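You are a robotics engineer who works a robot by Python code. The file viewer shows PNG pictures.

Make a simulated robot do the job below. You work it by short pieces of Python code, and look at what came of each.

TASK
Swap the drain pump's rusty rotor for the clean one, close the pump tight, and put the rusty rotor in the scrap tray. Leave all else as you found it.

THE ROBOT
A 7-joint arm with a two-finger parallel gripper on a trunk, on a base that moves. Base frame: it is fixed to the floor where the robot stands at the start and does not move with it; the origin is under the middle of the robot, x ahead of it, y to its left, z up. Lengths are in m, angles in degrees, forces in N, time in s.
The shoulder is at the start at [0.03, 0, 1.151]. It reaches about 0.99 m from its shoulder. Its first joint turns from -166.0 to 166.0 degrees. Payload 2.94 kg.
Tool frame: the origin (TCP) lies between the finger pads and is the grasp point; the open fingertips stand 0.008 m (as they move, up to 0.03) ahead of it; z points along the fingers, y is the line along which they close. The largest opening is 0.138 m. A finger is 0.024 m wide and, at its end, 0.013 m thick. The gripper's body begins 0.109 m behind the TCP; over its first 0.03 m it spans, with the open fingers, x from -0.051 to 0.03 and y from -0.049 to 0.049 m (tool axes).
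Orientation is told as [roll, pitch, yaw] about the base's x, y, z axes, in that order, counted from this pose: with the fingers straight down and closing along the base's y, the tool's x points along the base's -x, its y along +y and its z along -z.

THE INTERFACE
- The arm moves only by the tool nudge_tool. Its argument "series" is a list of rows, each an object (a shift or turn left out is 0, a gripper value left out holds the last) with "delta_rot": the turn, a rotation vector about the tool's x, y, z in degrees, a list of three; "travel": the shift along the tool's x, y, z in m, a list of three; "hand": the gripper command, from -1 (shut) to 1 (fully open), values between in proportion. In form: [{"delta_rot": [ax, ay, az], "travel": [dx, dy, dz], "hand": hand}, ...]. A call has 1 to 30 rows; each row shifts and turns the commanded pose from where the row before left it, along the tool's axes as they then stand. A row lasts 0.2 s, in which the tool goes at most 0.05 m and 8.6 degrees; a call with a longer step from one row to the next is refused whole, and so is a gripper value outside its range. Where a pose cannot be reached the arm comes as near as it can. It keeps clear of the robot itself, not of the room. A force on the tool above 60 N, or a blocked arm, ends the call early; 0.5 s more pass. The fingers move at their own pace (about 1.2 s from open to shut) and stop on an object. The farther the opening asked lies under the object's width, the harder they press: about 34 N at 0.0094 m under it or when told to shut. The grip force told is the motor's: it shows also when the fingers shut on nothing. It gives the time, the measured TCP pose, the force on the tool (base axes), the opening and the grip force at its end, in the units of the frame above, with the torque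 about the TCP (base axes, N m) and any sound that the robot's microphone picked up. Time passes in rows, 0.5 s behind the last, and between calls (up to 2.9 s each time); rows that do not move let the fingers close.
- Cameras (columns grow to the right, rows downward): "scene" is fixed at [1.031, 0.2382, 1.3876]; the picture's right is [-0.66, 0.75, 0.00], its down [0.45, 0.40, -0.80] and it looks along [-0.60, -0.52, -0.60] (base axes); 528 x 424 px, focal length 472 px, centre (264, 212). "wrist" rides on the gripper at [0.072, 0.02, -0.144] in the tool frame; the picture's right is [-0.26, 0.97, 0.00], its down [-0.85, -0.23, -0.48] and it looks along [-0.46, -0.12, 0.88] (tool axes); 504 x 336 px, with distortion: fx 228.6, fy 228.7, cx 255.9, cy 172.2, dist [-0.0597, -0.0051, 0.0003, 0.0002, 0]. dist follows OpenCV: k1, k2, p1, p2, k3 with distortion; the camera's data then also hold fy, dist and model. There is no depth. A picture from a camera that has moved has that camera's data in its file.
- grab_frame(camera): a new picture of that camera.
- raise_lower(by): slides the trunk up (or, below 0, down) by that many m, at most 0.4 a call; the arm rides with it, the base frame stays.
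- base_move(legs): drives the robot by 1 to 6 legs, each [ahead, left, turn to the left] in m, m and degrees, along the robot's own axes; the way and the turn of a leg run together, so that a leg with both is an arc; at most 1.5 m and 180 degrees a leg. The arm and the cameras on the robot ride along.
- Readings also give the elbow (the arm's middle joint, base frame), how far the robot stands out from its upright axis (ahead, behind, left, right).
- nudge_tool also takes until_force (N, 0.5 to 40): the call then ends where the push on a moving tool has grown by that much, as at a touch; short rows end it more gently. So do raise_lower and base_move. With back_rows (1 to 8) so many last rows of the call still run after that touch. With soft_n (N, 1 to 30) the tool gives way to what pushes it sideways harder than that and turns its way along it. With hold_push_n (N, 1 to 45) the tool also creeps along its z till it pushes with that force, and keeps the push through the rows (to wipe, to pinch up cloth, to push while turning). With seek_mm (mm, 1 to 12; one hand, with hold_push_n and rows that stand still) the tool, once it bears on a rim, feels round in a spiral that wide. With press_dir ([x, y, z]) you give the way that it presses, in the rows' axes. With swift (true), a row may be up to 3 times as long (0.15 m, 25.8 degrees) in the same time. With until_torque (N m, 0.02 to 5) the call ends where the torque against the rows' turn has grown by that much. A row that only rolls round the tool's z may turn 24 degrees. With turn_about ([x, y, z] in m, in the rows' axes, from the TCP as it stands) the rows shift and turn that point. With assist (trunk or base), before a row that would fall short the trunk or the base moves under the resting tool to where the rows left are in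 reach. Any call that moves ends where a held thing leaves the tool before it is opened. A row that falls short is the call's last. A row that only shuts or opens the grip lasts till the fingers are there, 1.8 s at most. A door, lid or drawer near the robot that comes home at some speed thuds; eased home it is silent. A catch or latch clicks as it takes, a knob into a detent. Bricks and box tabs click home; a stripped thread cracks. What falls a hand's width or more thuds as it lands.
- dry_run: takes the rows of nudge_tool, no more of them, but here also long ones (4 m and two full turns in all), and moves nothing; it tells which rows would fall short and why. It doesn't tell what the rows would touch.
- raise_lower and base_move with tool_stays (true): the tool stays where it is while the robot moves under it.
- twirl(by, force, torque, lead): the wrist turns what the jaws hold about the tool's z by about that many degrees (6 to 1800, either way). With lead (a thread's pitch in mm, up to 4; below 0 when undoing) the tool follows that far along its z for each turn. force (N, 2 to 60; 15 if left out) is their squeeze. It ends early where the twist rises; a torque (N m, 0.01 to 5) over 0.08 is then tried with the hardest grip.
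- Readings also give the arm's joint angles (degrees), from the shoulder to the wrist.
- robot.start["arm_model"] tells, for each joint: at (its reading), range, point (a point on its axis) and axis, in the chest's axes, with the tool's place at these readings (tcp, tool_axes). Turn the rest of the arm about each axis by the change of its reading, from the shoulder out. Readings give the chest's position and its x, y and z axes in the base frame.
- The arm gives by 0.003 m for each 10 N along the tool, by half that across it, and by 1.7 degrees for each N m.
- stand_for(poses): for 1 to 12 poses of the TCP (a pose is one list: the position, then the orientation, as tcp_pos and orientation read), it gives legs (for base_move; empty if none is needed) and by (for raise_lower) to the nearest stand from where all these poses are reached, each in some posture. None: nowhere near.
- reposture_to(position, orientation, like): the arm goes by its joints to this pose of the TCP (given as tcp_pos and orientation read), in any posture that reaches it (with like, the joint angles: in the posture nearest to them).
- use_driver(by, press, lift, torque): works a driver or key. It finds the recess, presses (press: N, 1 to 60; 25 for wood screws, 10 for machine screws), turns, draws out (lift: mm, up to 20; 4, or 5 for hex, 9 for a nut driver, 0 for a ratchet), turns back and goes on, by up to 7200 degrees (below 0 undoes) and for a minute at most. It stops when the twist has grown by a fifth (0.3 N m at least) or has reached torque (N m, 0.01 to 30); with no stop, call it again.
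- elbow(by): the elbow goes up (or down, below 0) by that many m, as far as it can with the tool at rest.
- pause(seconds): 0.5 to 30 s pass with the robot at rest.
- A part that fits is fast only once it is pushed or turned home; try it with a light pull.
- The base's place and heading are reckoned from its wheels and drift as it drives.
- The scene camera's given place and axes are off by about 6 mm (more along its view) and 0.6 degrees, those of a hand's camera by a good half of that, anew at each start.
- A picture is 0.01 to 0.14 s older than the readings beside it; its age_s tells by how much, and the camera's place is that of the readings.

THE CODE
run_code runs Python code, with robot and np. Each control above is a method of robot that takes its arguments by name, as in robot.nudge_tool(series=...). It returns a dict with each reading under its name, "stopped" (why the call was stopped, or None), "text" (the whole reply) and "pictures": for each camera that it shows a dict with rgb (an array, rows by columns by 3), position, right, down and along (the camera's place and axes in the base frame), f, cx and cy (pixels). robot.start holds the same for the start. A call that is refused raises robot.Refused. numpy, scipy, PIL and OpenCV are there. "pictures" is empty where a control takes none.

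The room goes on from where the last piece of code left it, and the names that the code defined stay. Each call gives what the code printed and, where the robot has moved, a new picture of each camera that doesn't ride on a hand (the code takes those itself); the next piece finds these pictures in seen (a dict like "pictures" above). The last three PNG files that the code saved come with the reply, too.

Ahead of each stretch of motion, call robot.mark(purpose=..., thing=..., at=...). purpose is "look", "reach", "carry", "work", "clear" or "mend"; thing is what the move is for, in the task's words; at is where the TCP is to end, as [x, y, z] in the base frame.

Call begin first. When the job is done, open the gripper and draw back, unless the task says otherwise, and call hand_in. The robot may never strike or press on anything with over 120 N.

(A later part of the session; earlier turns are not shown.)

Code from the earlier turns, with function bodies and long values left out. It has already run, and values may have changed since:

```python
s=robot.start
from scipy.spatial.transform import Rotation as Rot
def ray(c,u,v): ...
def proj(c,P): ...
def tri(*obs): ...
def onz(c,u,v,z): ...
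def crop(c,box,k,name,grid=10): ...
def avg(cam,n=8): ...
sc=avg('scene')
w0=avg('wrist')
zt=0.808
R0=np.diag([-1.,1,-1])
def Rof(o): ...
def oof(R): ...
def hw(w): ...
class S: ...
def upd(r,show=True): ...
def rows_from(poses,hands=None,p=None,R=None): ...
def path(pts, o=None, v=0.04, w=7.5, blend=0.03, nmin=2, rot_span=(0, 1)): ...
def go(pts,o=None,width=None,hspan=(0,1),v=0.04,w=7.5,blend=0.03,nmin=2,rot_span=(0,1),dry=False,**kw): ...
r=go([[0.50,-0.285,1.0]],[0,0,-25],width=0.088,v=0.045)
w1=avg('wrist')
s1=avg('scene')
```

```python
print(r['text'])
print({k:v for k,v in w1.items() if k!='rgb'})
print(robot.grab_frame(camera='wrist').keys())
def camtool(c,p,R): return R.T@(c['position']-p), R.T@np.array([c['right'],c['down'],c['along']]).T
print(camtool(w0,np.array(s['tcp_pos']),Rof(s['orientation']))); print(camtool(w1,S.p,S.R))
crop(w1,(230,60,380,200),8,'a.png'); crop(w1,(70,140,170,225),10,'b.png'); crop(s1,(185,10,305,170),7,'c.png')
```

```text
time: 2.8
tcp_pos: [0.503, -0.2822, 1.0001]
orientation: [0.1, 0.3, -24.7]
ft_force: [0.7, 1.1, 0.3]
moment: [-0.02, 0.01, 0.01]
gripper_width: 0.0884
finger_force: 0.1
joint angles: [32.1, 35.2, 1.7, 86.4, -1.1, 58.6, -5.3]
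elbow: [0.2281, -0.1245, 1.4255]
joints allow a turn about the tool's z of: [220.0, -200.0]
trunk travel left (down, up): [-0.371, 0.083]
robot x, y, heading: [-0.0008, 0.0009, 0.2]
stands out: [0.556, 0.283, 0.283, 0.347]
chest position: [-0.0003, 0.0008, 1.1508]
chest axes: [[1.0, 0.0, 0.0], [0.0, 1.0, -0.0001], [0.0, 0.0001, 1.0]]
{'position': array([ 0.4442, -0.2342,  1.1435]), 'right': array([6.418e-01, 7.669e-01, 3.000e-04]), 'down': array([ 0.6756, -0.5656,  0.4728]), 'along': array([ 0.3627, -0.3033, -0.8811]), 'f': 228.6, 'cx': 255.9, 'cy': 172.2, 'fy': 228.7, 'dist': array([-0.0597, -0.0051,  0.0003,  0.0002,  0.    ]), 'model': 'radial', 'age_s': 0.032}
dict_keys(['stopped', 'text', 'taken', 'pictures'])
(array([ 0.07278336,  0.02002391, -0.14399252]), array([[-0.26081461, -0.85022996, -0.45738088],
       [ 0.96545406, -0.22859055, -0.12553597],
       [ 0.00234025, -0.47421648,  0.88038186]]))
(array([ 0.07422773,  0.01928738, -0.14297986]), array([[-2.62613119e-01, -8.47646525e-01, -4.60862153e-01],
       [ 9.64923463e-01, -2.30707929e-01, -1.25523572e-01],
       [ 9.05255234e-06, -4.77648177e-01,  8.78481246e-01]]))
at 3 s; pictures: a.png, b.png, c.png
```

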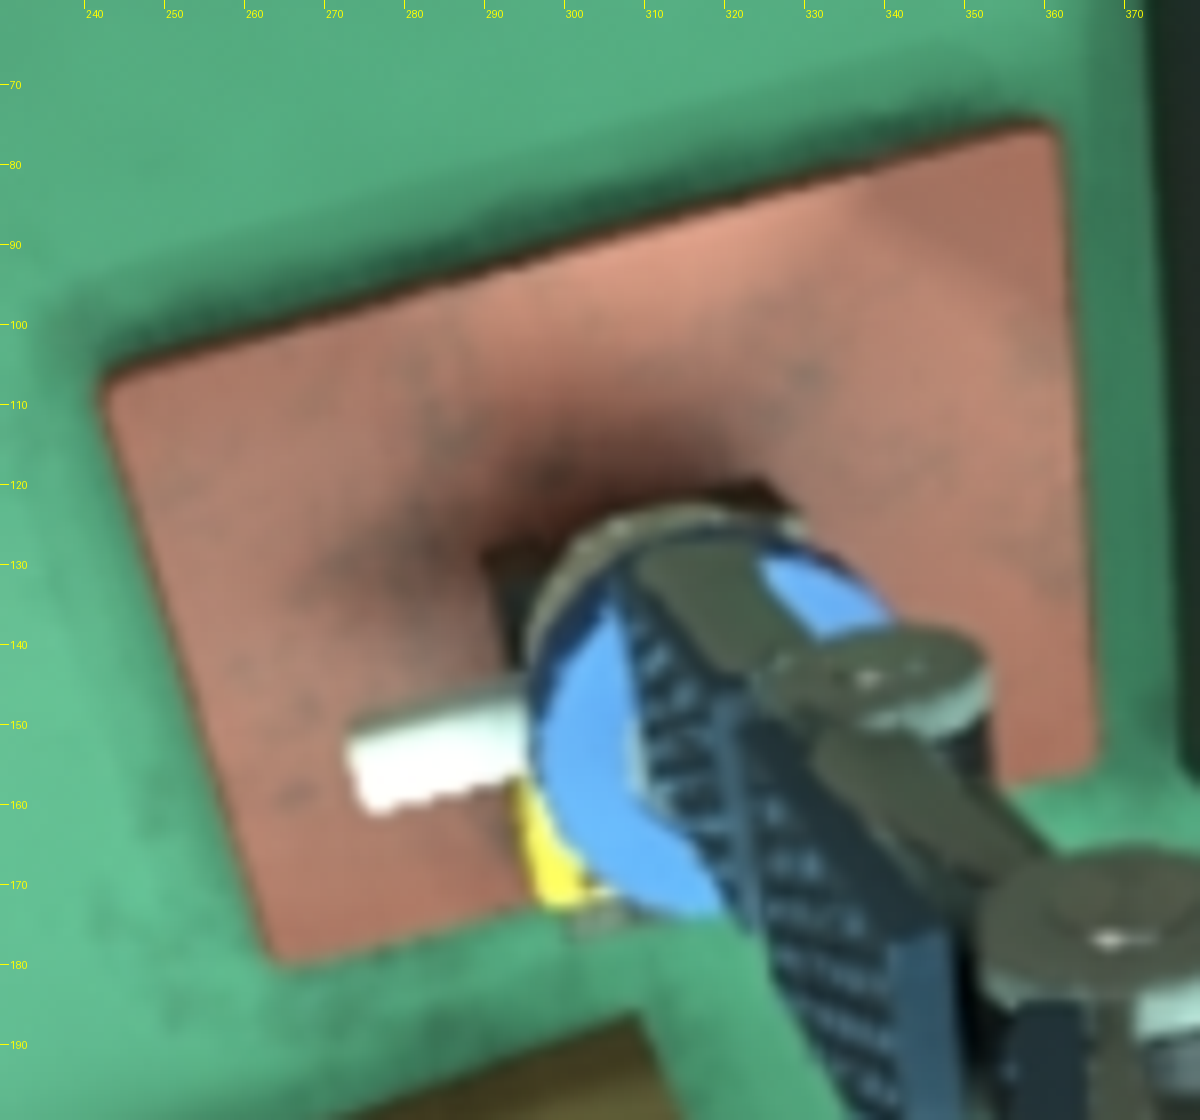

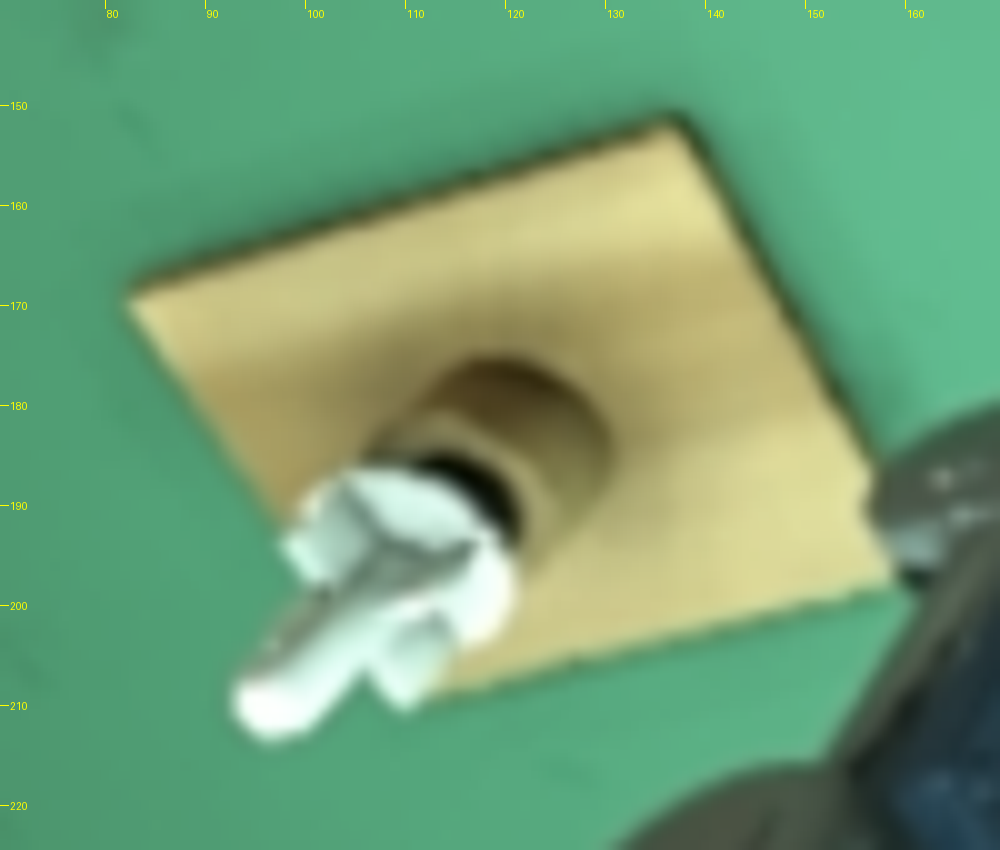

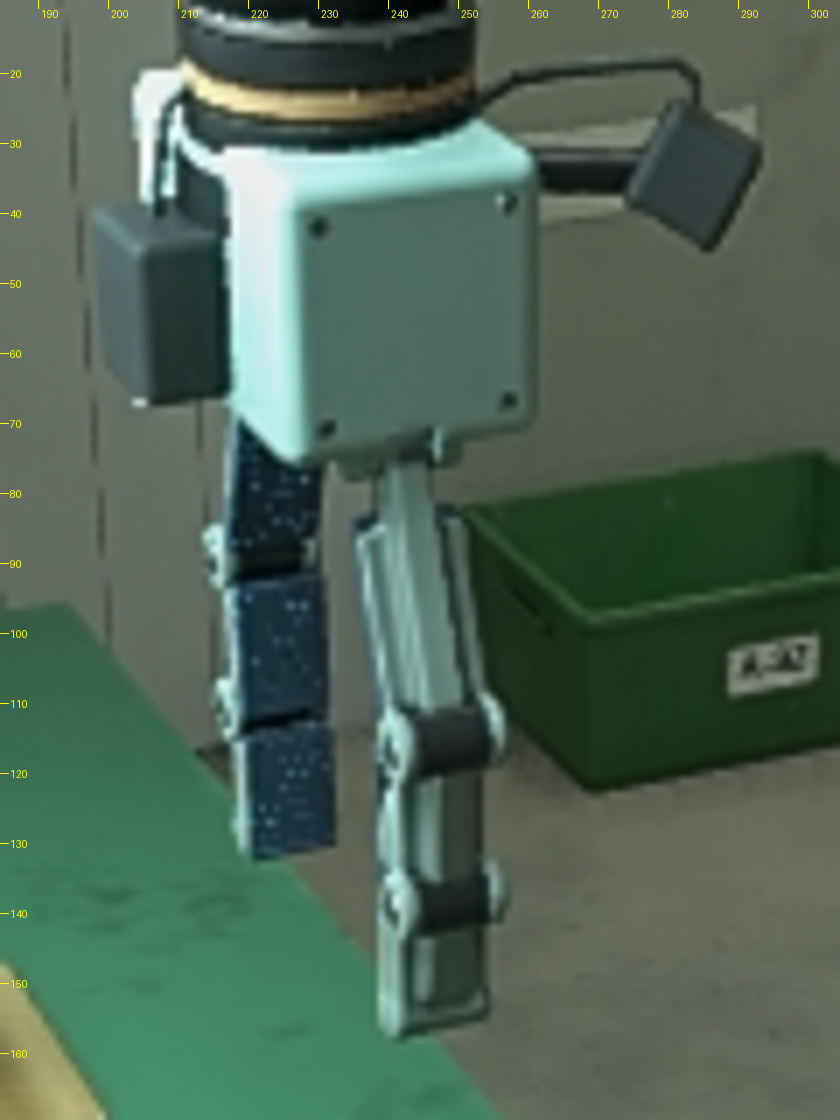

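```python
from scipy.optimize import least_squares
Mr=np.array([[-0.2625,0.965,0],[-0.849,-0.2309,-0.4753],[-0.4587,-0.1248,0.8798]]).T
U,_,Vt=np.linalg.svd(Mr); Mr=U@Vt; Mp=np.array([0.0724,0.0197,-0.144])
def toolof(c):
    C=np.array([c['right'],c['down'],c['along']]).T; U,_,Vt=np.linalg.svd(C@Mr.T); R=U@Vt
    return c['position']-R@Mp,R
for c in (w0,w1): p,R=toolof(c); print(p.round(4),oof(R).round(2))
def adj(c,x):
    C=np.array([c['right'],c['down'],c['along']]).T; d=dict(c)
    d['position']=c['position']+C@x[:3]; C=C@Rot.from_rotvec(x[3:6]).as_matrix()
    d['right'],d['down'],d['along']=C.T; return d
cams={'s':sc,'0':w0,'1':w1}
obs={'A':{'s':(185.3,147.2),'0':(222.3,235.7),'1':(82.3,169.7)},'B':{'s':(199.8,168.8),'0':(271.7,241.3),'1':(136.8,151.7)},
'C':{'s':(161,177),'0':(264.5,268.3)},'D':{'s':(149.3,154.7),'0':(219,263.3)},'stem':{'s':(170.2,131.7),'0':(243.2,282.3),'1':(96.8,210)},
'r1':{'s':(179.7,223.6),'0':(337,280.5),'1':(263.7,180.7)},'r2':{'0':(353.5,244.3),'1':(242,107.5)},
'b1':{'s':(164.7,229),'1':(319.5,210.3)},'b2':{'s':(125.3,243),'1':(331.5,241)},'b3':{'s':(90,187.5),'1':(227.5,273.5)},'b4':{'s':(169,259),'1':(309.5,186.5)},
'h':{'s':(133.5,219.5),'1':(293.7,237)},'tc':{'s':(195,96.3),'0':(70,165.5)}}
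def circ_res(c,pts,C,r):
    out=[]
    for u,v in pts:
        o,d=ray(c,u,v); t=(C[2]-o[2])/d[2]; q=o+d*t
        out.append((np.linalg.norm(q[:2]-C[:2])-r)/t*c['f'])
    return out
ring={'1':[(306,135.5),(300,143.5),(297.3,152),(298.5,161),(303,168),(310,172.5),(318,174),(325,129),(334,131.5),(341,137)],
's':[(207.2,209),(209,213),(214.5,216),(222,217.3),(230,216.6),(237,213.5),(241,208),(239,203),(233,199.5),(210,203)]}
def ba():
    names=list(obs); P0=[tri(*[(cams[k],*uv) for k,uv in obs[n].items()])[0] for n in names]
    def f(x):
        cs={k:adj(c,x[:6] if k[0]=='s' else x[6:12]) for k,c in cams.items()}; r=[]
        for i,n in enumerate(names):
            for k,uv in obs[n].items(): r+=list((proj(cs[k],x[16+3*i:19+3*i])-uv)/0.5)
        for k,pts in ring.items(): r+=list(np.array(circ_res(cs[k],pts,x[12:15],x[15]))/0.5)
        return np.r_[r,x[:3]/[.004,.004,.008],x[3:6]/np.radians(.45),x[6:9]/.0025,x[9:12]/np.radians(.25)]
    o=least_squares(f,np.r_[np.zeros(12),.568,-.258,.885,.03,np.ravel(P0)],loss='soft_l1'); x=o.x
    sd=np.sqrt(np.diag(np.linalg.inv(o.jac.T@o.jac)))
    print('scene',x[:3].round(4),np.degrees(x[3:6]).round(2),'wrist',x[6:9].round(4),np.degrees(x[9:12]).round(2),'rms',np.sqrt(np.mean(o.fun**2)).round(2))
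    print('ring',x[12:16].round(4),sd[12:16].round(4))
    for i,n in enumerate(names): print(n,x[16+3*i:19+3*i].round(4))
    return x
X=ba()
```

```text
[ 0.1373 -0.4288  1.0332] [-0.01  0.   -0.  ]
[ 0.5014 -0.2821  0.9993] [  0.06   0.15 -24.71]
scene [0.0016 0.0039 0.0101] [ 0.12  0.11 -0.54] wrist [ 0.0007  0.0018 -0.0006] [-0.1   0.15 -0.  ] rms 0.47
ring [ 0.5781 -0.2435  0.8965  0.0286] [0.0023 0.0028 0.0033 0.0003]
A [ 0.3898 -0.571   0.8134]
B [ 0.433  -0.4711  0.813 ]
C [ 0.5145 -0.5082  0.814 ]
D [ 0.4703 -0.6071  0.8131]
stem [ 0.4518 -0.5388  0.8892]
r1 [ 0.6004 -0.3453  0.8208]
r2 [ 0.4895 -0.2961  0.8153]
b1 [ 0.6681 -0.296   0.8746]
b2 [ 0.7342 -0.3144  0.8751]
b3 [ 0.6831 -0.498   0.8753]
b4 [ 0.6683 -0.2969  0.8058]
h [ 0.6873 -0.3566  0.8744]
tc [ 0.1543 -0.7997  0.805 ]
at 3 s; pictures: none, as the robot has not moved
```

```python
scA=adj(sc,X[:6]); W=lambda c:adj(c,X[6:12])
p1,R1=toolof(w1)
for a,b in [((220.5,132.3),(207.3,181.5)),((232.3,130.3),(196.5,158.5))]:
    P,e=tri((scA,*a),(W(w1),*b)); print(R1.T@(P-p1),e)
# wrist only: tip corners with known y and x
def on_tool_plane(c,u,v,axis,val):
    p,R=toolof(c); o,d=ray(W(c),u,v); o=R.T@(o-p); d=R.T@d; return (o+d*(val-o[axis])/d[axis]).round(4)
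for uv,y in [((207.3,181.5),-.0442),((196.5,158.5),-.0442),((305.5,131),.0442),((309.5,157),.0442)]: print(on_tool_plane(w1,*uv,1,y))
print('outlet end',tri((scA,213,200),(W(w1),274.3,156),(W(w0),364,282.5)))
def zon(c,u,v,xy):
    o,d=ray(c,u,v); t=((np.array(xy)-o[:2])@d[:2])/(d[:2]@d[:2]); return (o+d*t).round(4)
C=X[12:14]; tow=(scA['position'][:2]-C); tow/=np.linalg.norm(tow)
print('ring bottom',zon(scA,224.5,225.7,C+tow*.029),'ring top',zon(scA,224,217.3,C+tow*.0286),'housing bottom',zon(scA,225,234.5,C+tow*.026),'spigot top',zon(scA,223.5,197.3,C))
```

```text
[-0.01478869 -0.04578726  0.02130131] [0.0005, 0.0005]
[ 0.00791663 -0.04643948  0.02186116] [0.0001, 0.0001]
[-0.0127 -0.0442  0.0181]
[ 0.0101 -0.0442  0.0164]
[0.0031 0.0442 0.0343]
[-0.0228  0.0442  0.0378]
outlet end (array([ 0.5544, -0.2961,  0.8717]), [0.0024, 0.0024, 0.0025])
ring bottom [ 0.5985 -0.2228  0.8794] ring top [ 0.5983 -0.2231  0.8971] housing bottom [ 0.5964 -0.2249  0.8576] spigot top [ 0.5781 -0.2434  0.9178]
at 3 s; pictures: none, as the robot has not moved
```

```python
def sync():
    c=robot.grab_frame(camera='wrist')['pictures']['wrist']; S.p,S.R=toolof(c); print('at',S.p.round(4),oof(S.R).round(2))
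sync()
robot.mark(purpose='reach',thing="drain pump's ring cover",at=[0.579,-0.244,0.94])
r=go([[0.579,-0.244,0.985],[0.579,-0.244,0.94]],[0,0,-25],width=0.08,v=0.03,blend=0.04)
```

```text
at [ 0.5014 -0.2821  0.9993] [  0.06   0.15 -24.71]
{'stopped': None, 'time': 5.1, 'tcp_pos': [0.579, -0.2467, 0.9398], 'orientation': [-0.3, -0.4, -25.4], 'ft_force': [0.3, -0.2, -0.3], 'moment': [0.01, 0.0, -0.01], 'gripper_width': 0.0805, 'finger_force': 0.1, 'joint angles': [25.0, 47.0, 1.5, 75.5, -1.6, 57.2, 2.2]}
  >> ["joints allow a turn about the tool's z of: [200.0, -200.0]"]
at 5 s; pictures: scene
```

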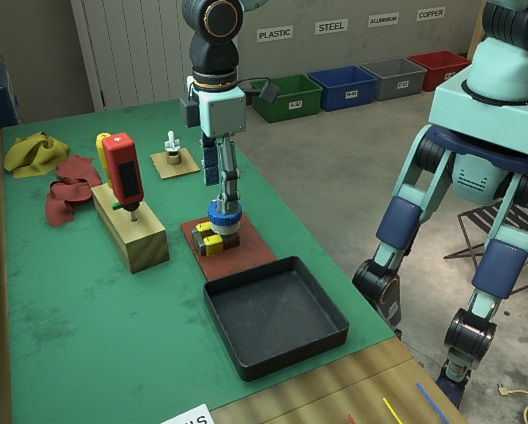

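```python
sync(); w2=avg('wrist'); s2=avg('scene')
crop(w2,(0,0,504,336),3,'a.png',grid=20); crop(w2,(180,70,340,210),8,'b.png'); crop(s2,(180,130,280,260),9,'c.png')
```

```text
at [ 0.5782 -0.2474  0.94  ] [ -0.26  -0.42 -25.41]
at 5 s; pictures: a.png, b.png, c.png
```

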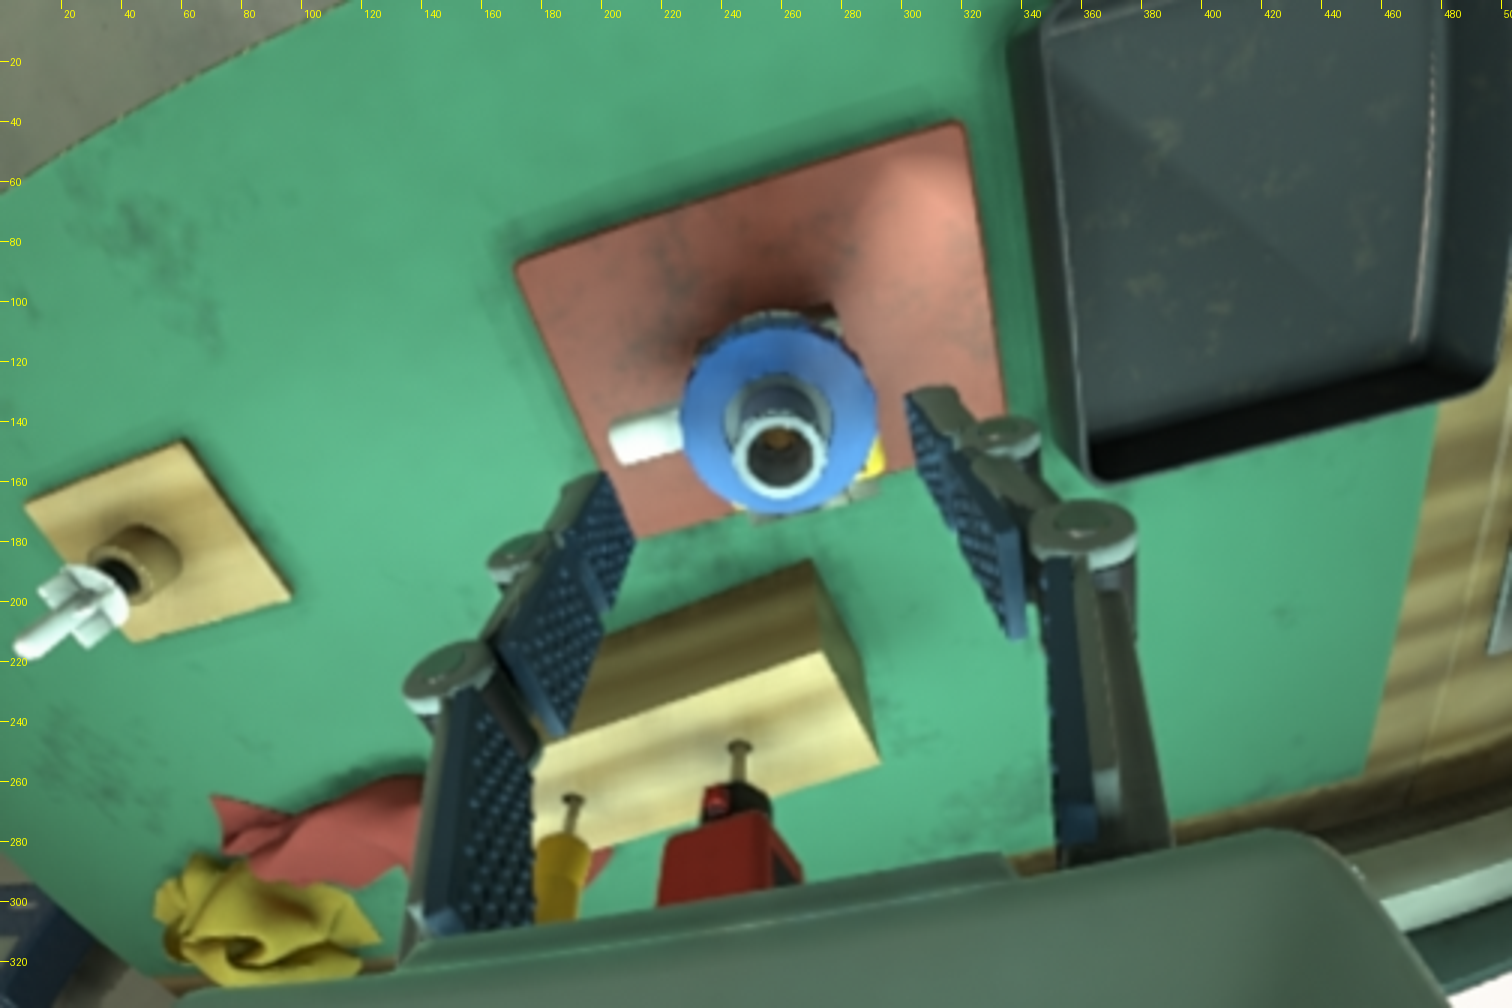

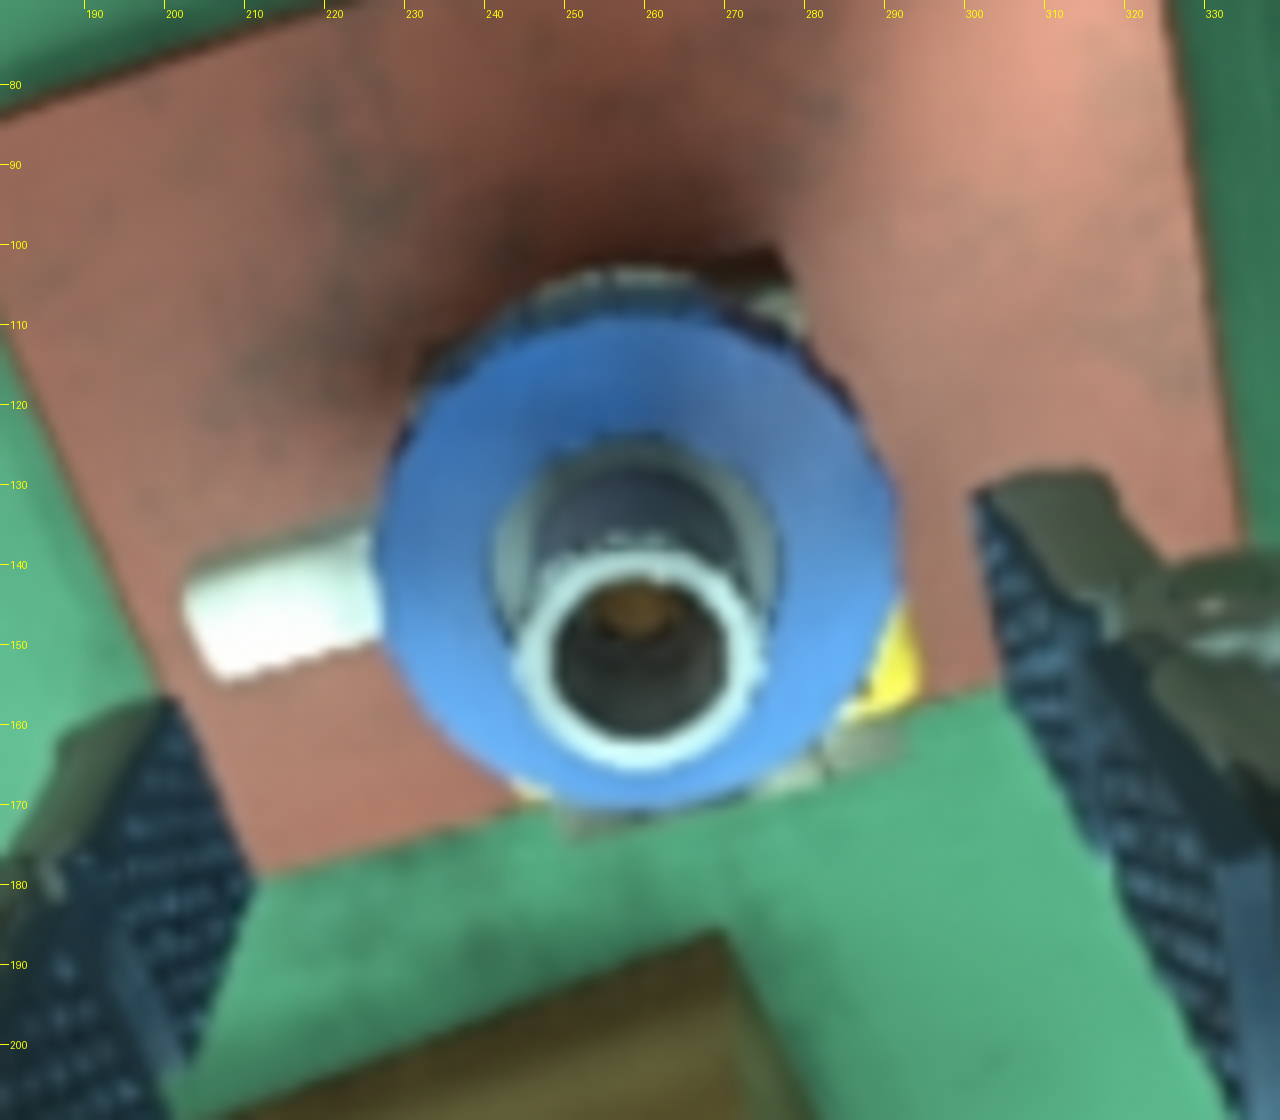

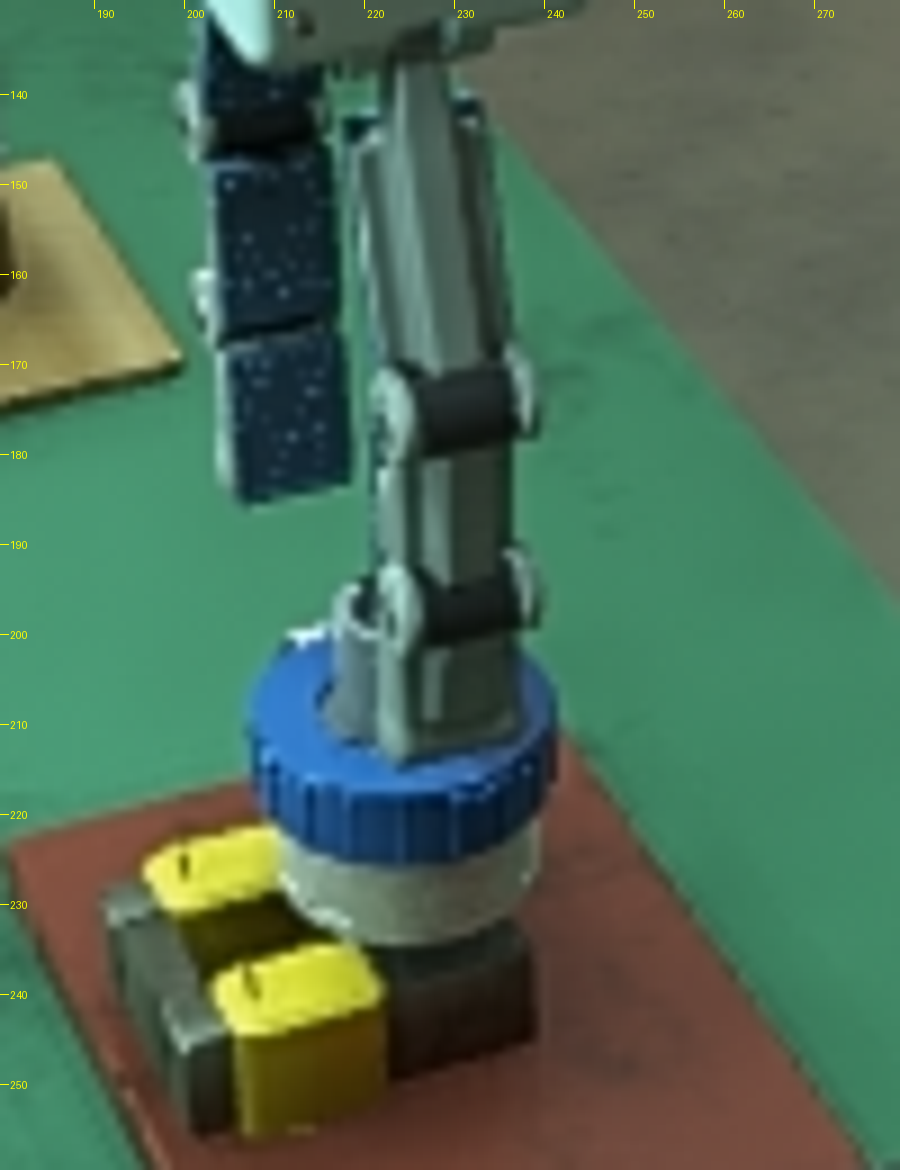

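```python
cams['2']=w2
obs['A']['2']=(8,168.3); obs['B']['2']=(60.7,146.7); obs['C']['2']=(97,199.3); obs['stem']['2']=(9.7,215.3)
obs['r2']['2']=(171,87.7); obs['r3']={'1':(361.7,75),'2':(321,40)}
obs['b1']['2']=(273.3,216.7); obs['b2']['2']=(293.3,253.7); obs['b4']['2']=(269.8,185.5); obs['h']['2']=(246,248.3)
obs['h2']={'1':(245.3,252.3),'2':(190.5,266)}
obs['spig']={'s':(223.5,197.3),'2':(259.4,151.9)}
ring['2']=[(259,108.7),(247,111),(237,117),(229.5,127),(226.5,139),(228,150),(233,159.5),(242,167),(259,171),(272,168.5),(283,160.5),(291.5,145),(291,133),(286,121.5),(278,113.7),(269,109.8)]
# fingertips: (wrist pic, scene pic or None, width, [(uv,sx,sy)])
fing=[(w1,0.0884,[('w',(196.5,158.5),1,-1),('w',(207.3,181.5),-1,-1),('w',(305.5,131),1,1),('w',(309.5,157),-1,1),('s',(220.5,132.3),-1,-1),('s',(232.3,130.3),1,-1)]),
      (w2,0.0805,[('w',(201.5,156.7),1,-1),('w',(211.7,179.5),-1,-1),('w',(300.8,131),1,1),('w',(304.8,156),-1,1),('s',(206.5,185.7),-1,-1),('s',(218.7,183.2),1,-1)])]
def ba():
    names=list(obs); P0=[tri(*[(cams[k],*uv) for k,uv in obs[n].items()])[0] for n in names]; m=len(names); nf=len(fing)
    tp=[toolof(c) for c,_,_ in fing]
    def f(x):
        cs={k:adj(c,x[:6] if k[0]=='s' else x[6:12]) for k,c in cams.items()}; r=[]
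        for i,n in enumerate(names):
            for k,uv in obs[n].items(): r+=list((proj(cs[k],x[16+3*i:19+3*i])-uv)/0.5)
        for k,pts in ring.items(): r+=list(np.array(circ_res(cs[k],pts,x[12:15],x[15]))/0.5)
        y=x[16+3*m:]
        for j,(c,wd,l) in enumerate(fing):
            p,R=tp[j]; cw=adj(c,x[6:12])
            for k,uv,sx,sy in l:
                r+=list((proj(cw if k=='w' else cs['s'],p+R@[sx*y[0],sy*(wd/2+y[1]),y[2+j]])-uv)/0.5)
        return np.r_[r,x[:3]/[.004,.004,.008],x[3:6]/np.radians(.45),x[6:9]/.0025,x[9:12]/np.radians(.25),y[1]/.001]
    o=least_squares(f,np.r_[np.zeros(12),.578,-.244,.896,.03,np.ravel(P0),.012,0,[.022]*nf],loss='soft_l1',x_scale=.01); x=o.x
    sd=np.sqrt(np.diag(np.linalg.inv(o.jac.T@o.jac)))
    print('scene',x[:3].round(4),np.degrees(x[3:6]).round(2),'wrist',x[6:9].round(4),np.degrees(x[9:12]).round(2),'rms',np.sqrt(np.mean(o.fun**2)).round(2))
    print('ring',x[12:16].round(4),sd[12:16].round(4),'fingers',x[16+3*m:].round(4))
    PT={n:x[16+3*i:19+3*i] for i,n in enumerate(names)}
    print({n:p.round(4).tolist() for n,p in PT.items()})
    return x,PT
X,PT=ba(); scA=adj(sc,X[:6])
```

```text
scene [0.0048 0.0033 0.0039] [ 0.1   0.1  -0.33] wrist [ 0.0016 -0.0006 -0.0057] [-0.2   0.16  0.05] rms 0.69
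ring [ 0.5775 -0.2403  0.8986  0.029 ] [0.0003 0.0004 0.0042 0.0002] fingers [0.0113 0.0005 0.0197 0.0218]
{'A': [0.3874, -0.5697, 0.8151], 'B': [0.4313, -0.4695, 0.8139], 'C': [0.5133, -0.5063, 0.8155], 'D': [0.4684, -0.6061, 0.8153], 'stem': [0.4497, -0.5374, 0.8909], 'r1': [0.5994, -0.343, 0.8226], 'r2': [0.4869, -0.293, 0.819], 'b1': [0.6675, -0.2938, 0.8766], 'b2': [0.734, -0.3124, 0.8775], 'b3': [0.6822, -0.4968, 0.8774], 'b4': [0.6677, -0.2946, 0.8071], 'h': [0.6866, -0.3546, 0.8763], 'tc': [0.1507, -0.7989, 0.8071], 'r3': [0.5573, -0.1374, 0.8187], 'h2': [0.6614, -0.4356, 0.8781], 'spig': [0.5777, -0.2405, 0.9201]}
at 5 s; pictures: none, as the robot has not moved
```

```python
PX=np.array([0.5777,-0.2407])
robot.mark(purpose='reach',thing="drain pump's ring nut",at=[*PX,0.910])
r=go([[*PX,0.925],[*PX,0.910]],[0,0,-25],width=0.074,hspan=(0.5,1),v=0.012,blend=0.01)
sync(); w3=avg('wrist'); s3=avg('scene')
crop(w3,(180,90,340,220),8,'b.png'); crop(s3,(180,170,270,260),10,'c.png')
```

```text
{'stopped': None, 'time': 6.3, 'tcp_pos': [0.5781, -0.2383, 0.9088], 'orientation': [-0.1, 0.2, -25.1], 'ft_force': [-0.1, 0.6, -0.2], 'moment': [0.0, 0.0, -0.01], 'gripper_width': 0.0738, 'finger_force': 0.0, 'joint angles': [25.4, 49.4, 3.0, 76.8, -3.0, 53.9, 3.4]}
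  >> ["joints allow a turn about the tool's z of: [200.0, -200.0]"]
at [ 0.5761 -0.2393  0.9097] [ -0.13   0.11 -25.04]
at 6 s; pictures: scene, b.png, c.png
```

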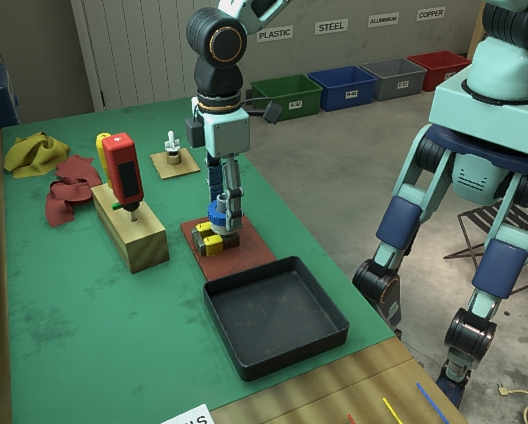

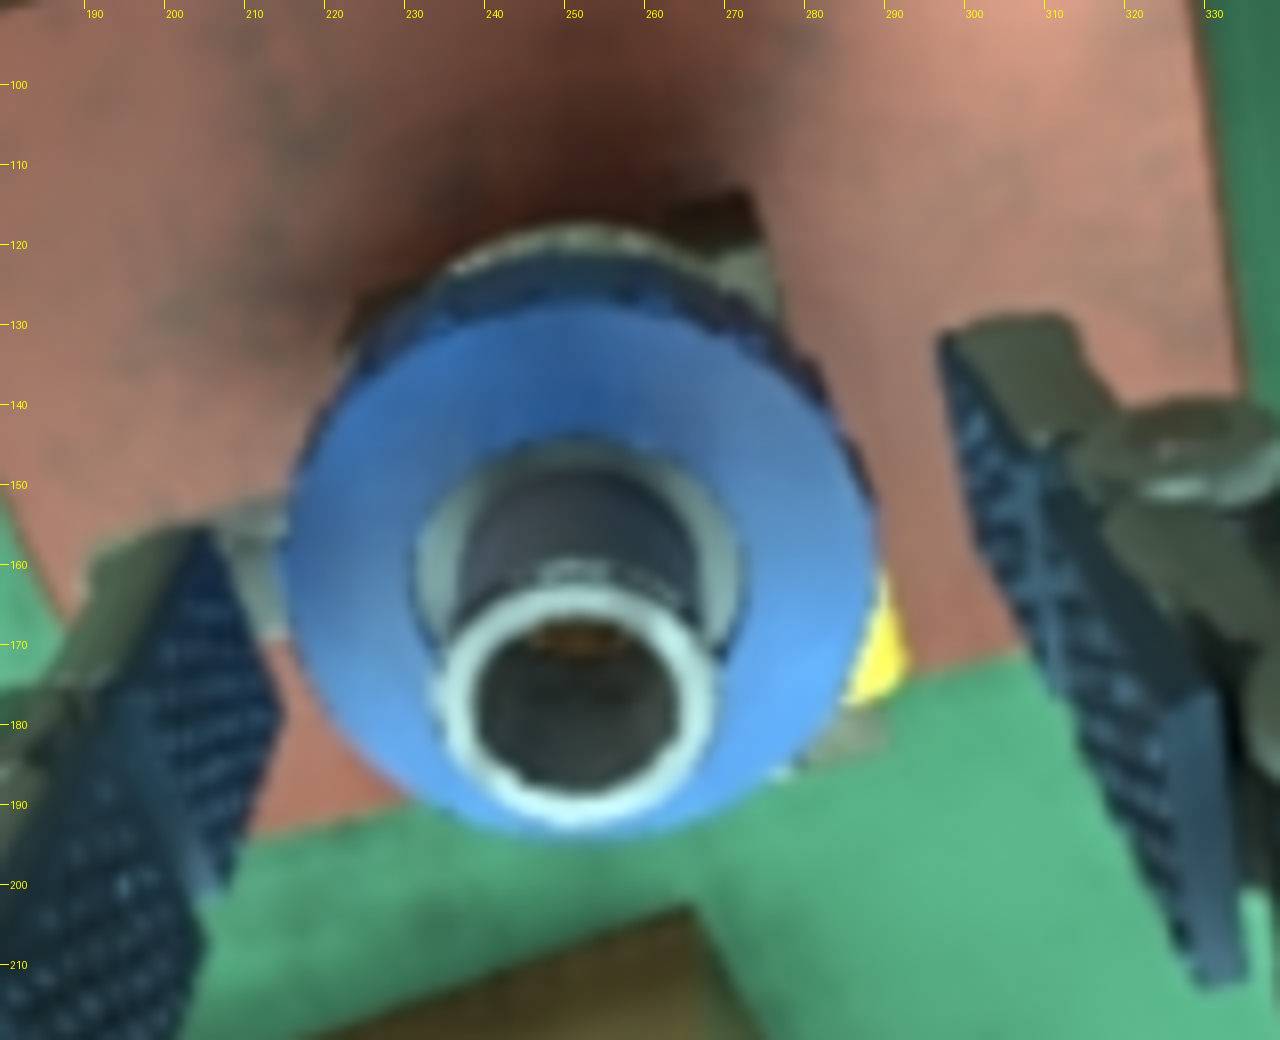

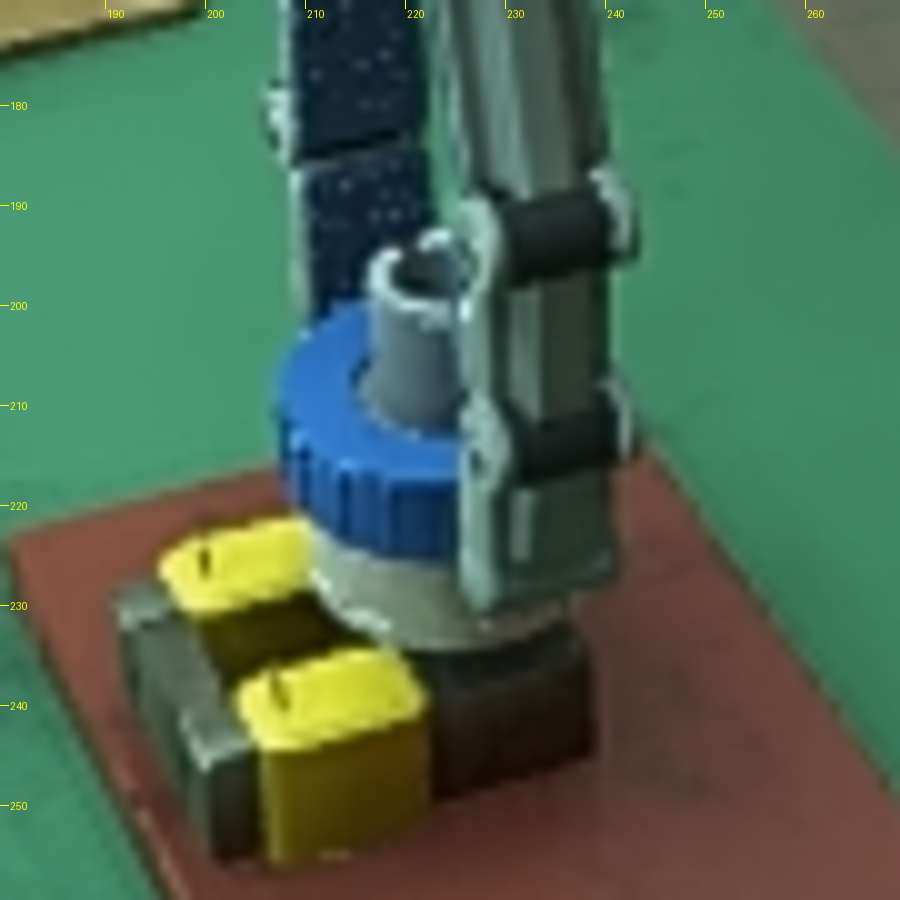

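```python
def edge_circle(c,C,r,n=48,span=4,angs=None,chan=lambda a:a[...,2]-0.5*a[...,0]-0.5*a[...,1],sign=-1,raw=None):
    from scipy.ndimage import map_coordinates
    img=chan((raw or c)['rgb'].astype(float)); pts=[]
    for a in (np.linspace(0,2*np.pi,n,endpoint=False) if angs is None else np.radians(angs)):
        e=np.array([np.cos(a),np.sin(a),0]); q=proj(c,C+r*e); d=proj(c,C+(r+.001)*e)-q; d/=np.linalg.norm(d)
        t=np.arange(-span,span+.01,.1); v=map_coordinates(img,[q[1]+d[1]*t,q[0]+d[0]*t],order=3)
        g=sign*np.gradient(v); i=g.argmax()
        if 2<i<len(t)-3: pts.append(q+d*t[i])
    return np.array(pts)
def fitc(c,pts,z,C0,r0):
    o=least_squares(lambda x:circ_res(c,pts,np.r_[x[:2],z],x[2]),[*C0,r0],loss='soft_l1',f_scale=.4,x_scale=.01); return o.x.round(4),np.median(np.abs(o.fun)).round(2)
for c in (w2,w3):
    cw=W(c); pts=edge_circle(cw,np.r_[PX,.898],.029,chan=lambda a:a[...,2]); print(fitc(cw,pts,.898,PX,.029),toolof(c)[0].round(4))
print(onz(W(w2),259.4,151.9,.920),onz(W(w3),251.6,177.7,.920))
for uv,y in [((205.3,155.5),-.0374),((215,178.7),-.0374),((296.3,131.5),.0374),((301,156),.0374)]: print(on_tool_plane(w3,*uv,2,.0228))
print([robot.grab_frame(camera='wrist')['pictures']['wrist']['position'] for _ in range(3)])
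```

```text
(array([ 0.578 , -0.2406,  0.0291]), np.float64(0.32)) [ 0.5782 -0.2474  0.94  ]
(array([ 0.5766, -0.2408,  0.029 ]), np.float64(0.27)) [ 0.5761 -0.2393  0.9097]
[ 0.5778 -0.2406  0.92  ] [ 0.5766 -0.241   0.92  ]
[ 0.0109 -0.038   0.0228]
[-0.012  -0.0379  0.0228]
[0.0115 0.038  0.0228]
[-0.0103  0.038   0.0228]
[array([ 0.5192, -0.1906,  1.0538]), array([ 0.5192, -0.1906,  1.0538]), array([ 0.5192, -0.1906,  1.0538])]
at 6 s; pictures: none, as the robot has not moved
```

```python
def step(d=(0,0,0),yaw=0,hand=None,R=None):
    R=S.R if R is None else R
    row={'travel':(R.T@np.array(d,float)).tolist(),'delta_rot':[0,0,-yaw]}
    if hand is not None: row['hand']=hand
    return row
robot.mark(purpose='reach',thing="drain pump's ring nut",at=[0.5766,-0.2408,0.910])
r=upd(robot.nudge_tool(series=[step((0.0005,-0.0013,0),hand=hw(0.066)),{'hand':hw(0.046)},{},{}])); S.h=hw(0.046)
sync(); w4=avg('wrist'); s4=avg('scene')
cw=W(w4); pts=edge_circle(cw,np.r_[PX,.898],.029,chan=lambda a:a[...,2]); print(fitc(cw,pts,.898,PX,.029))
crop(w4,(180,90,340,220),8,'b.png'); crop(s4,(180,170,270,260),10,'c.png')
```

```text
{'stopped': None, 'time': 7.3, 'tcp_pos': [0.5784, -0.2408, 0.9092], 'orientation': [0.1, 0.4, -24.9], 'ft_force': [1.2, -0.3, 0.0], 'moment': [0.04, -0.05, 0.01], 'gripper_width': 0.0571, 'finger_force': 33.8, 'joint angles': [25.7, 49.9, 3.2, 75.7, -2.8, 55.0, 3.0]}
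  >> ['mean force: [0.78, -0.08, -0.1]', "joints allow a turn about the tool's z of: [200.0, -200.0]"]
at [ 0.5774 -0.2415  0.909 ] [  0.08   0.4  -25.03]
(array([ 0.5766, -0.2404,  0.0288]), np.float64(0.27))
at 7 s; pictures: scene, b.png, c.png
```

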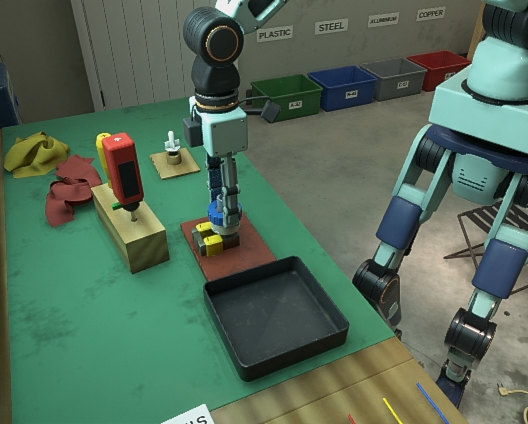

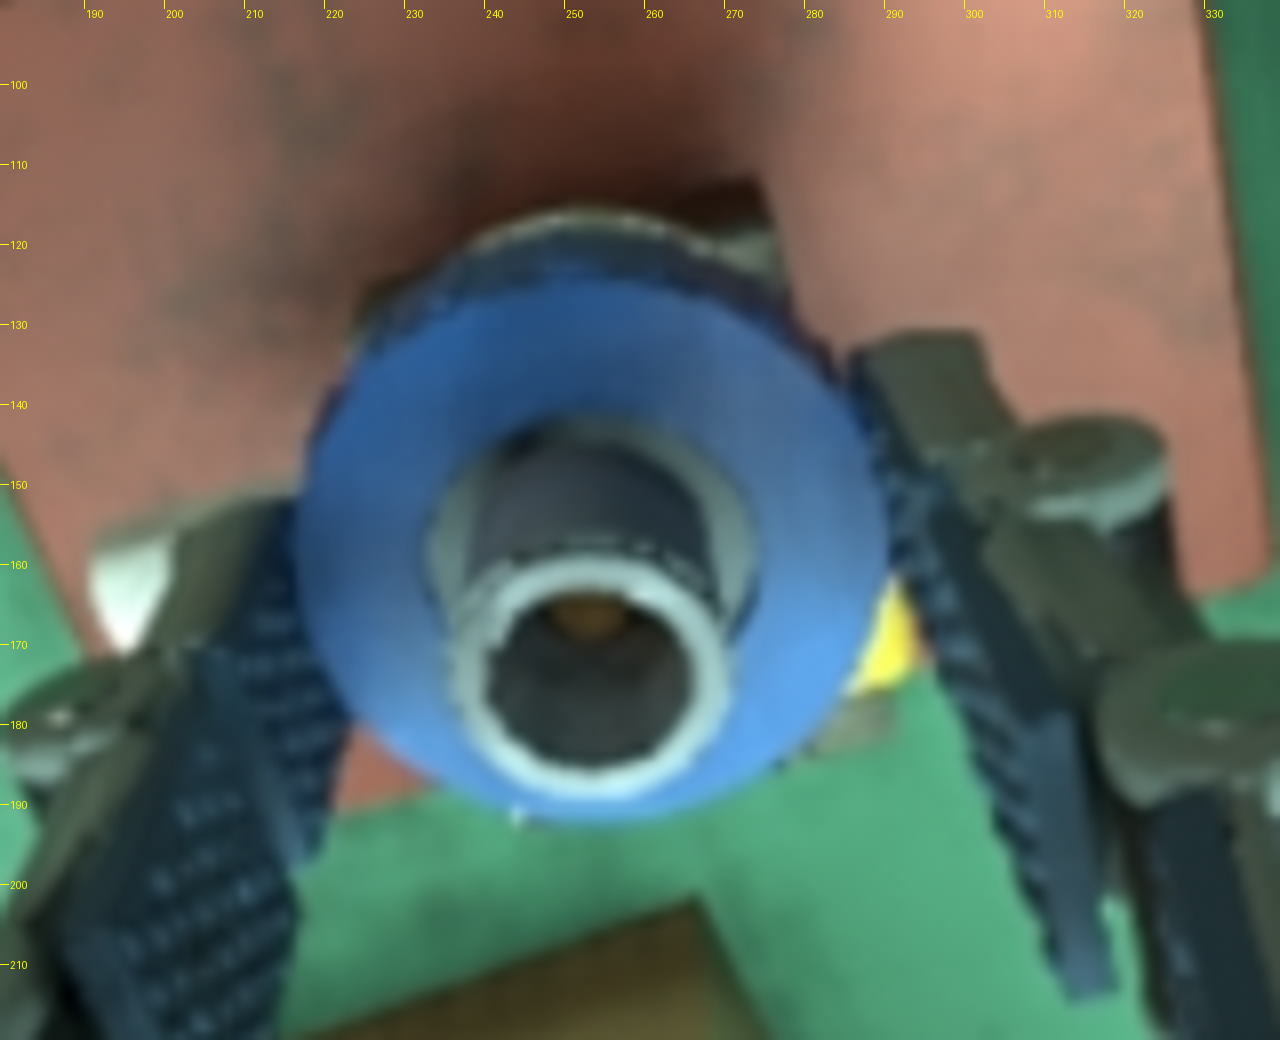

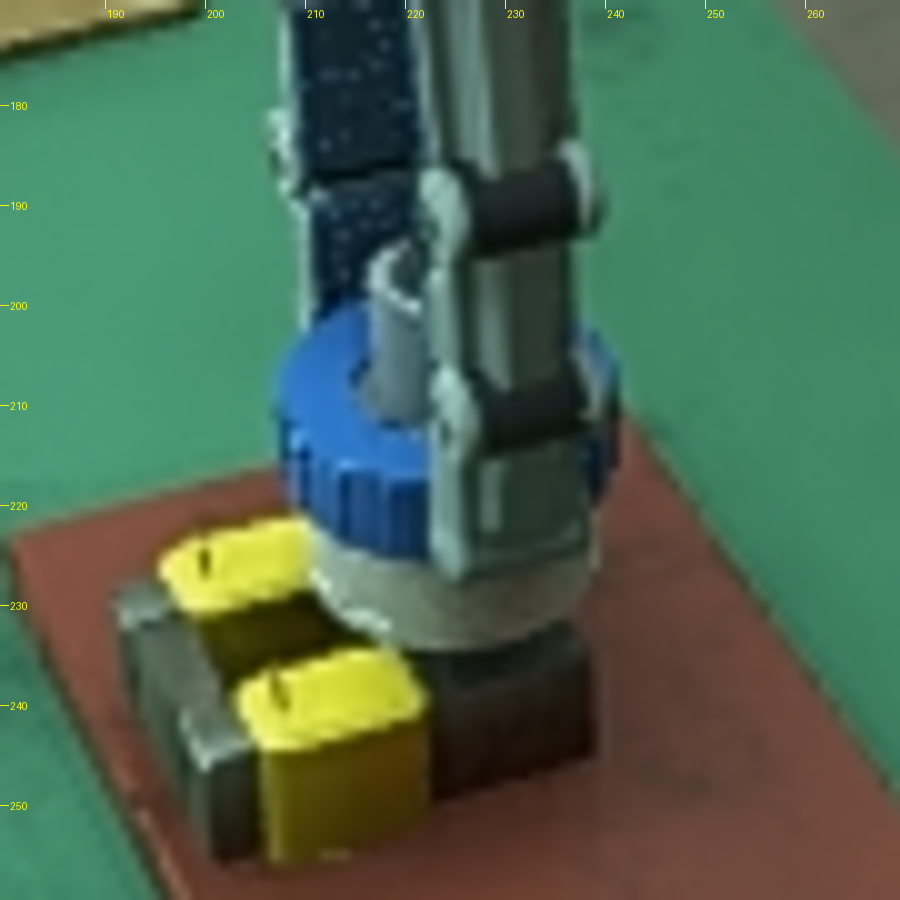

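```python
robot.mark(purpose='work',thing="drain pump's ring nut (unscrew)",at=[0.577,-0.241,0.912])
r=upd(robot.nudge_tool(series=[{'delta_rot':[0,0,-2]},{'delta_rot':[0,0,-3]}]))
if abs(r['moment'][2])<1.6 and not r['stopped']:
    r=upd(robot.nudge_tool(series=[{'delta_rot':[0,0,-5],'travel':[0,0,-0.003*5/360]}]*4))
w5=avg('wrist'); s5=avg('scene')
crop(w5,(150,60,370,250),6,'b.png'); crop(s5,(170,170,280,280),9,'c.png')
```

```text
{'stopped': None, 'time': 8.0, 'tcp_pos': [0.5784, -0.2407, 0.9093], 'orientation': [0.1, 0.5, -19.9], 'ft_force': [0.7, 0.4, 0.9], 'moment': [-0.01, -0.04, -0.06], 'gripper_width': 0.0571, 'finger_force': 34.0, 'joint angles': [26.3, 50.0, 4.2, 75.7, -3.9, 55.0, -1.3]}
  >> ["joints allow a turn about the tool's z of: [200.0, -200.0]"]
{'stopped': None, 'time': 9.0, 'tcp_pos': [0.5786, -0.2403, 0.91], 'orientation': [0.1, 0.2, 0.0], 'ft_force': [2.2, 1.5, 0.3], 'moment': [0.06, 0.03, -0.05], 'gripper_width': 0.0571, 'finger_force': 34.3, 'joint angles': [28.9, 49.9, 8.5, 76.2, -8.0, 54.7, -18.7]}
  >> ["joints allow a turn about the tool's z of: [220.0, -180.0]"]
at 9 s; pictures: scene, b.png, c.png
```

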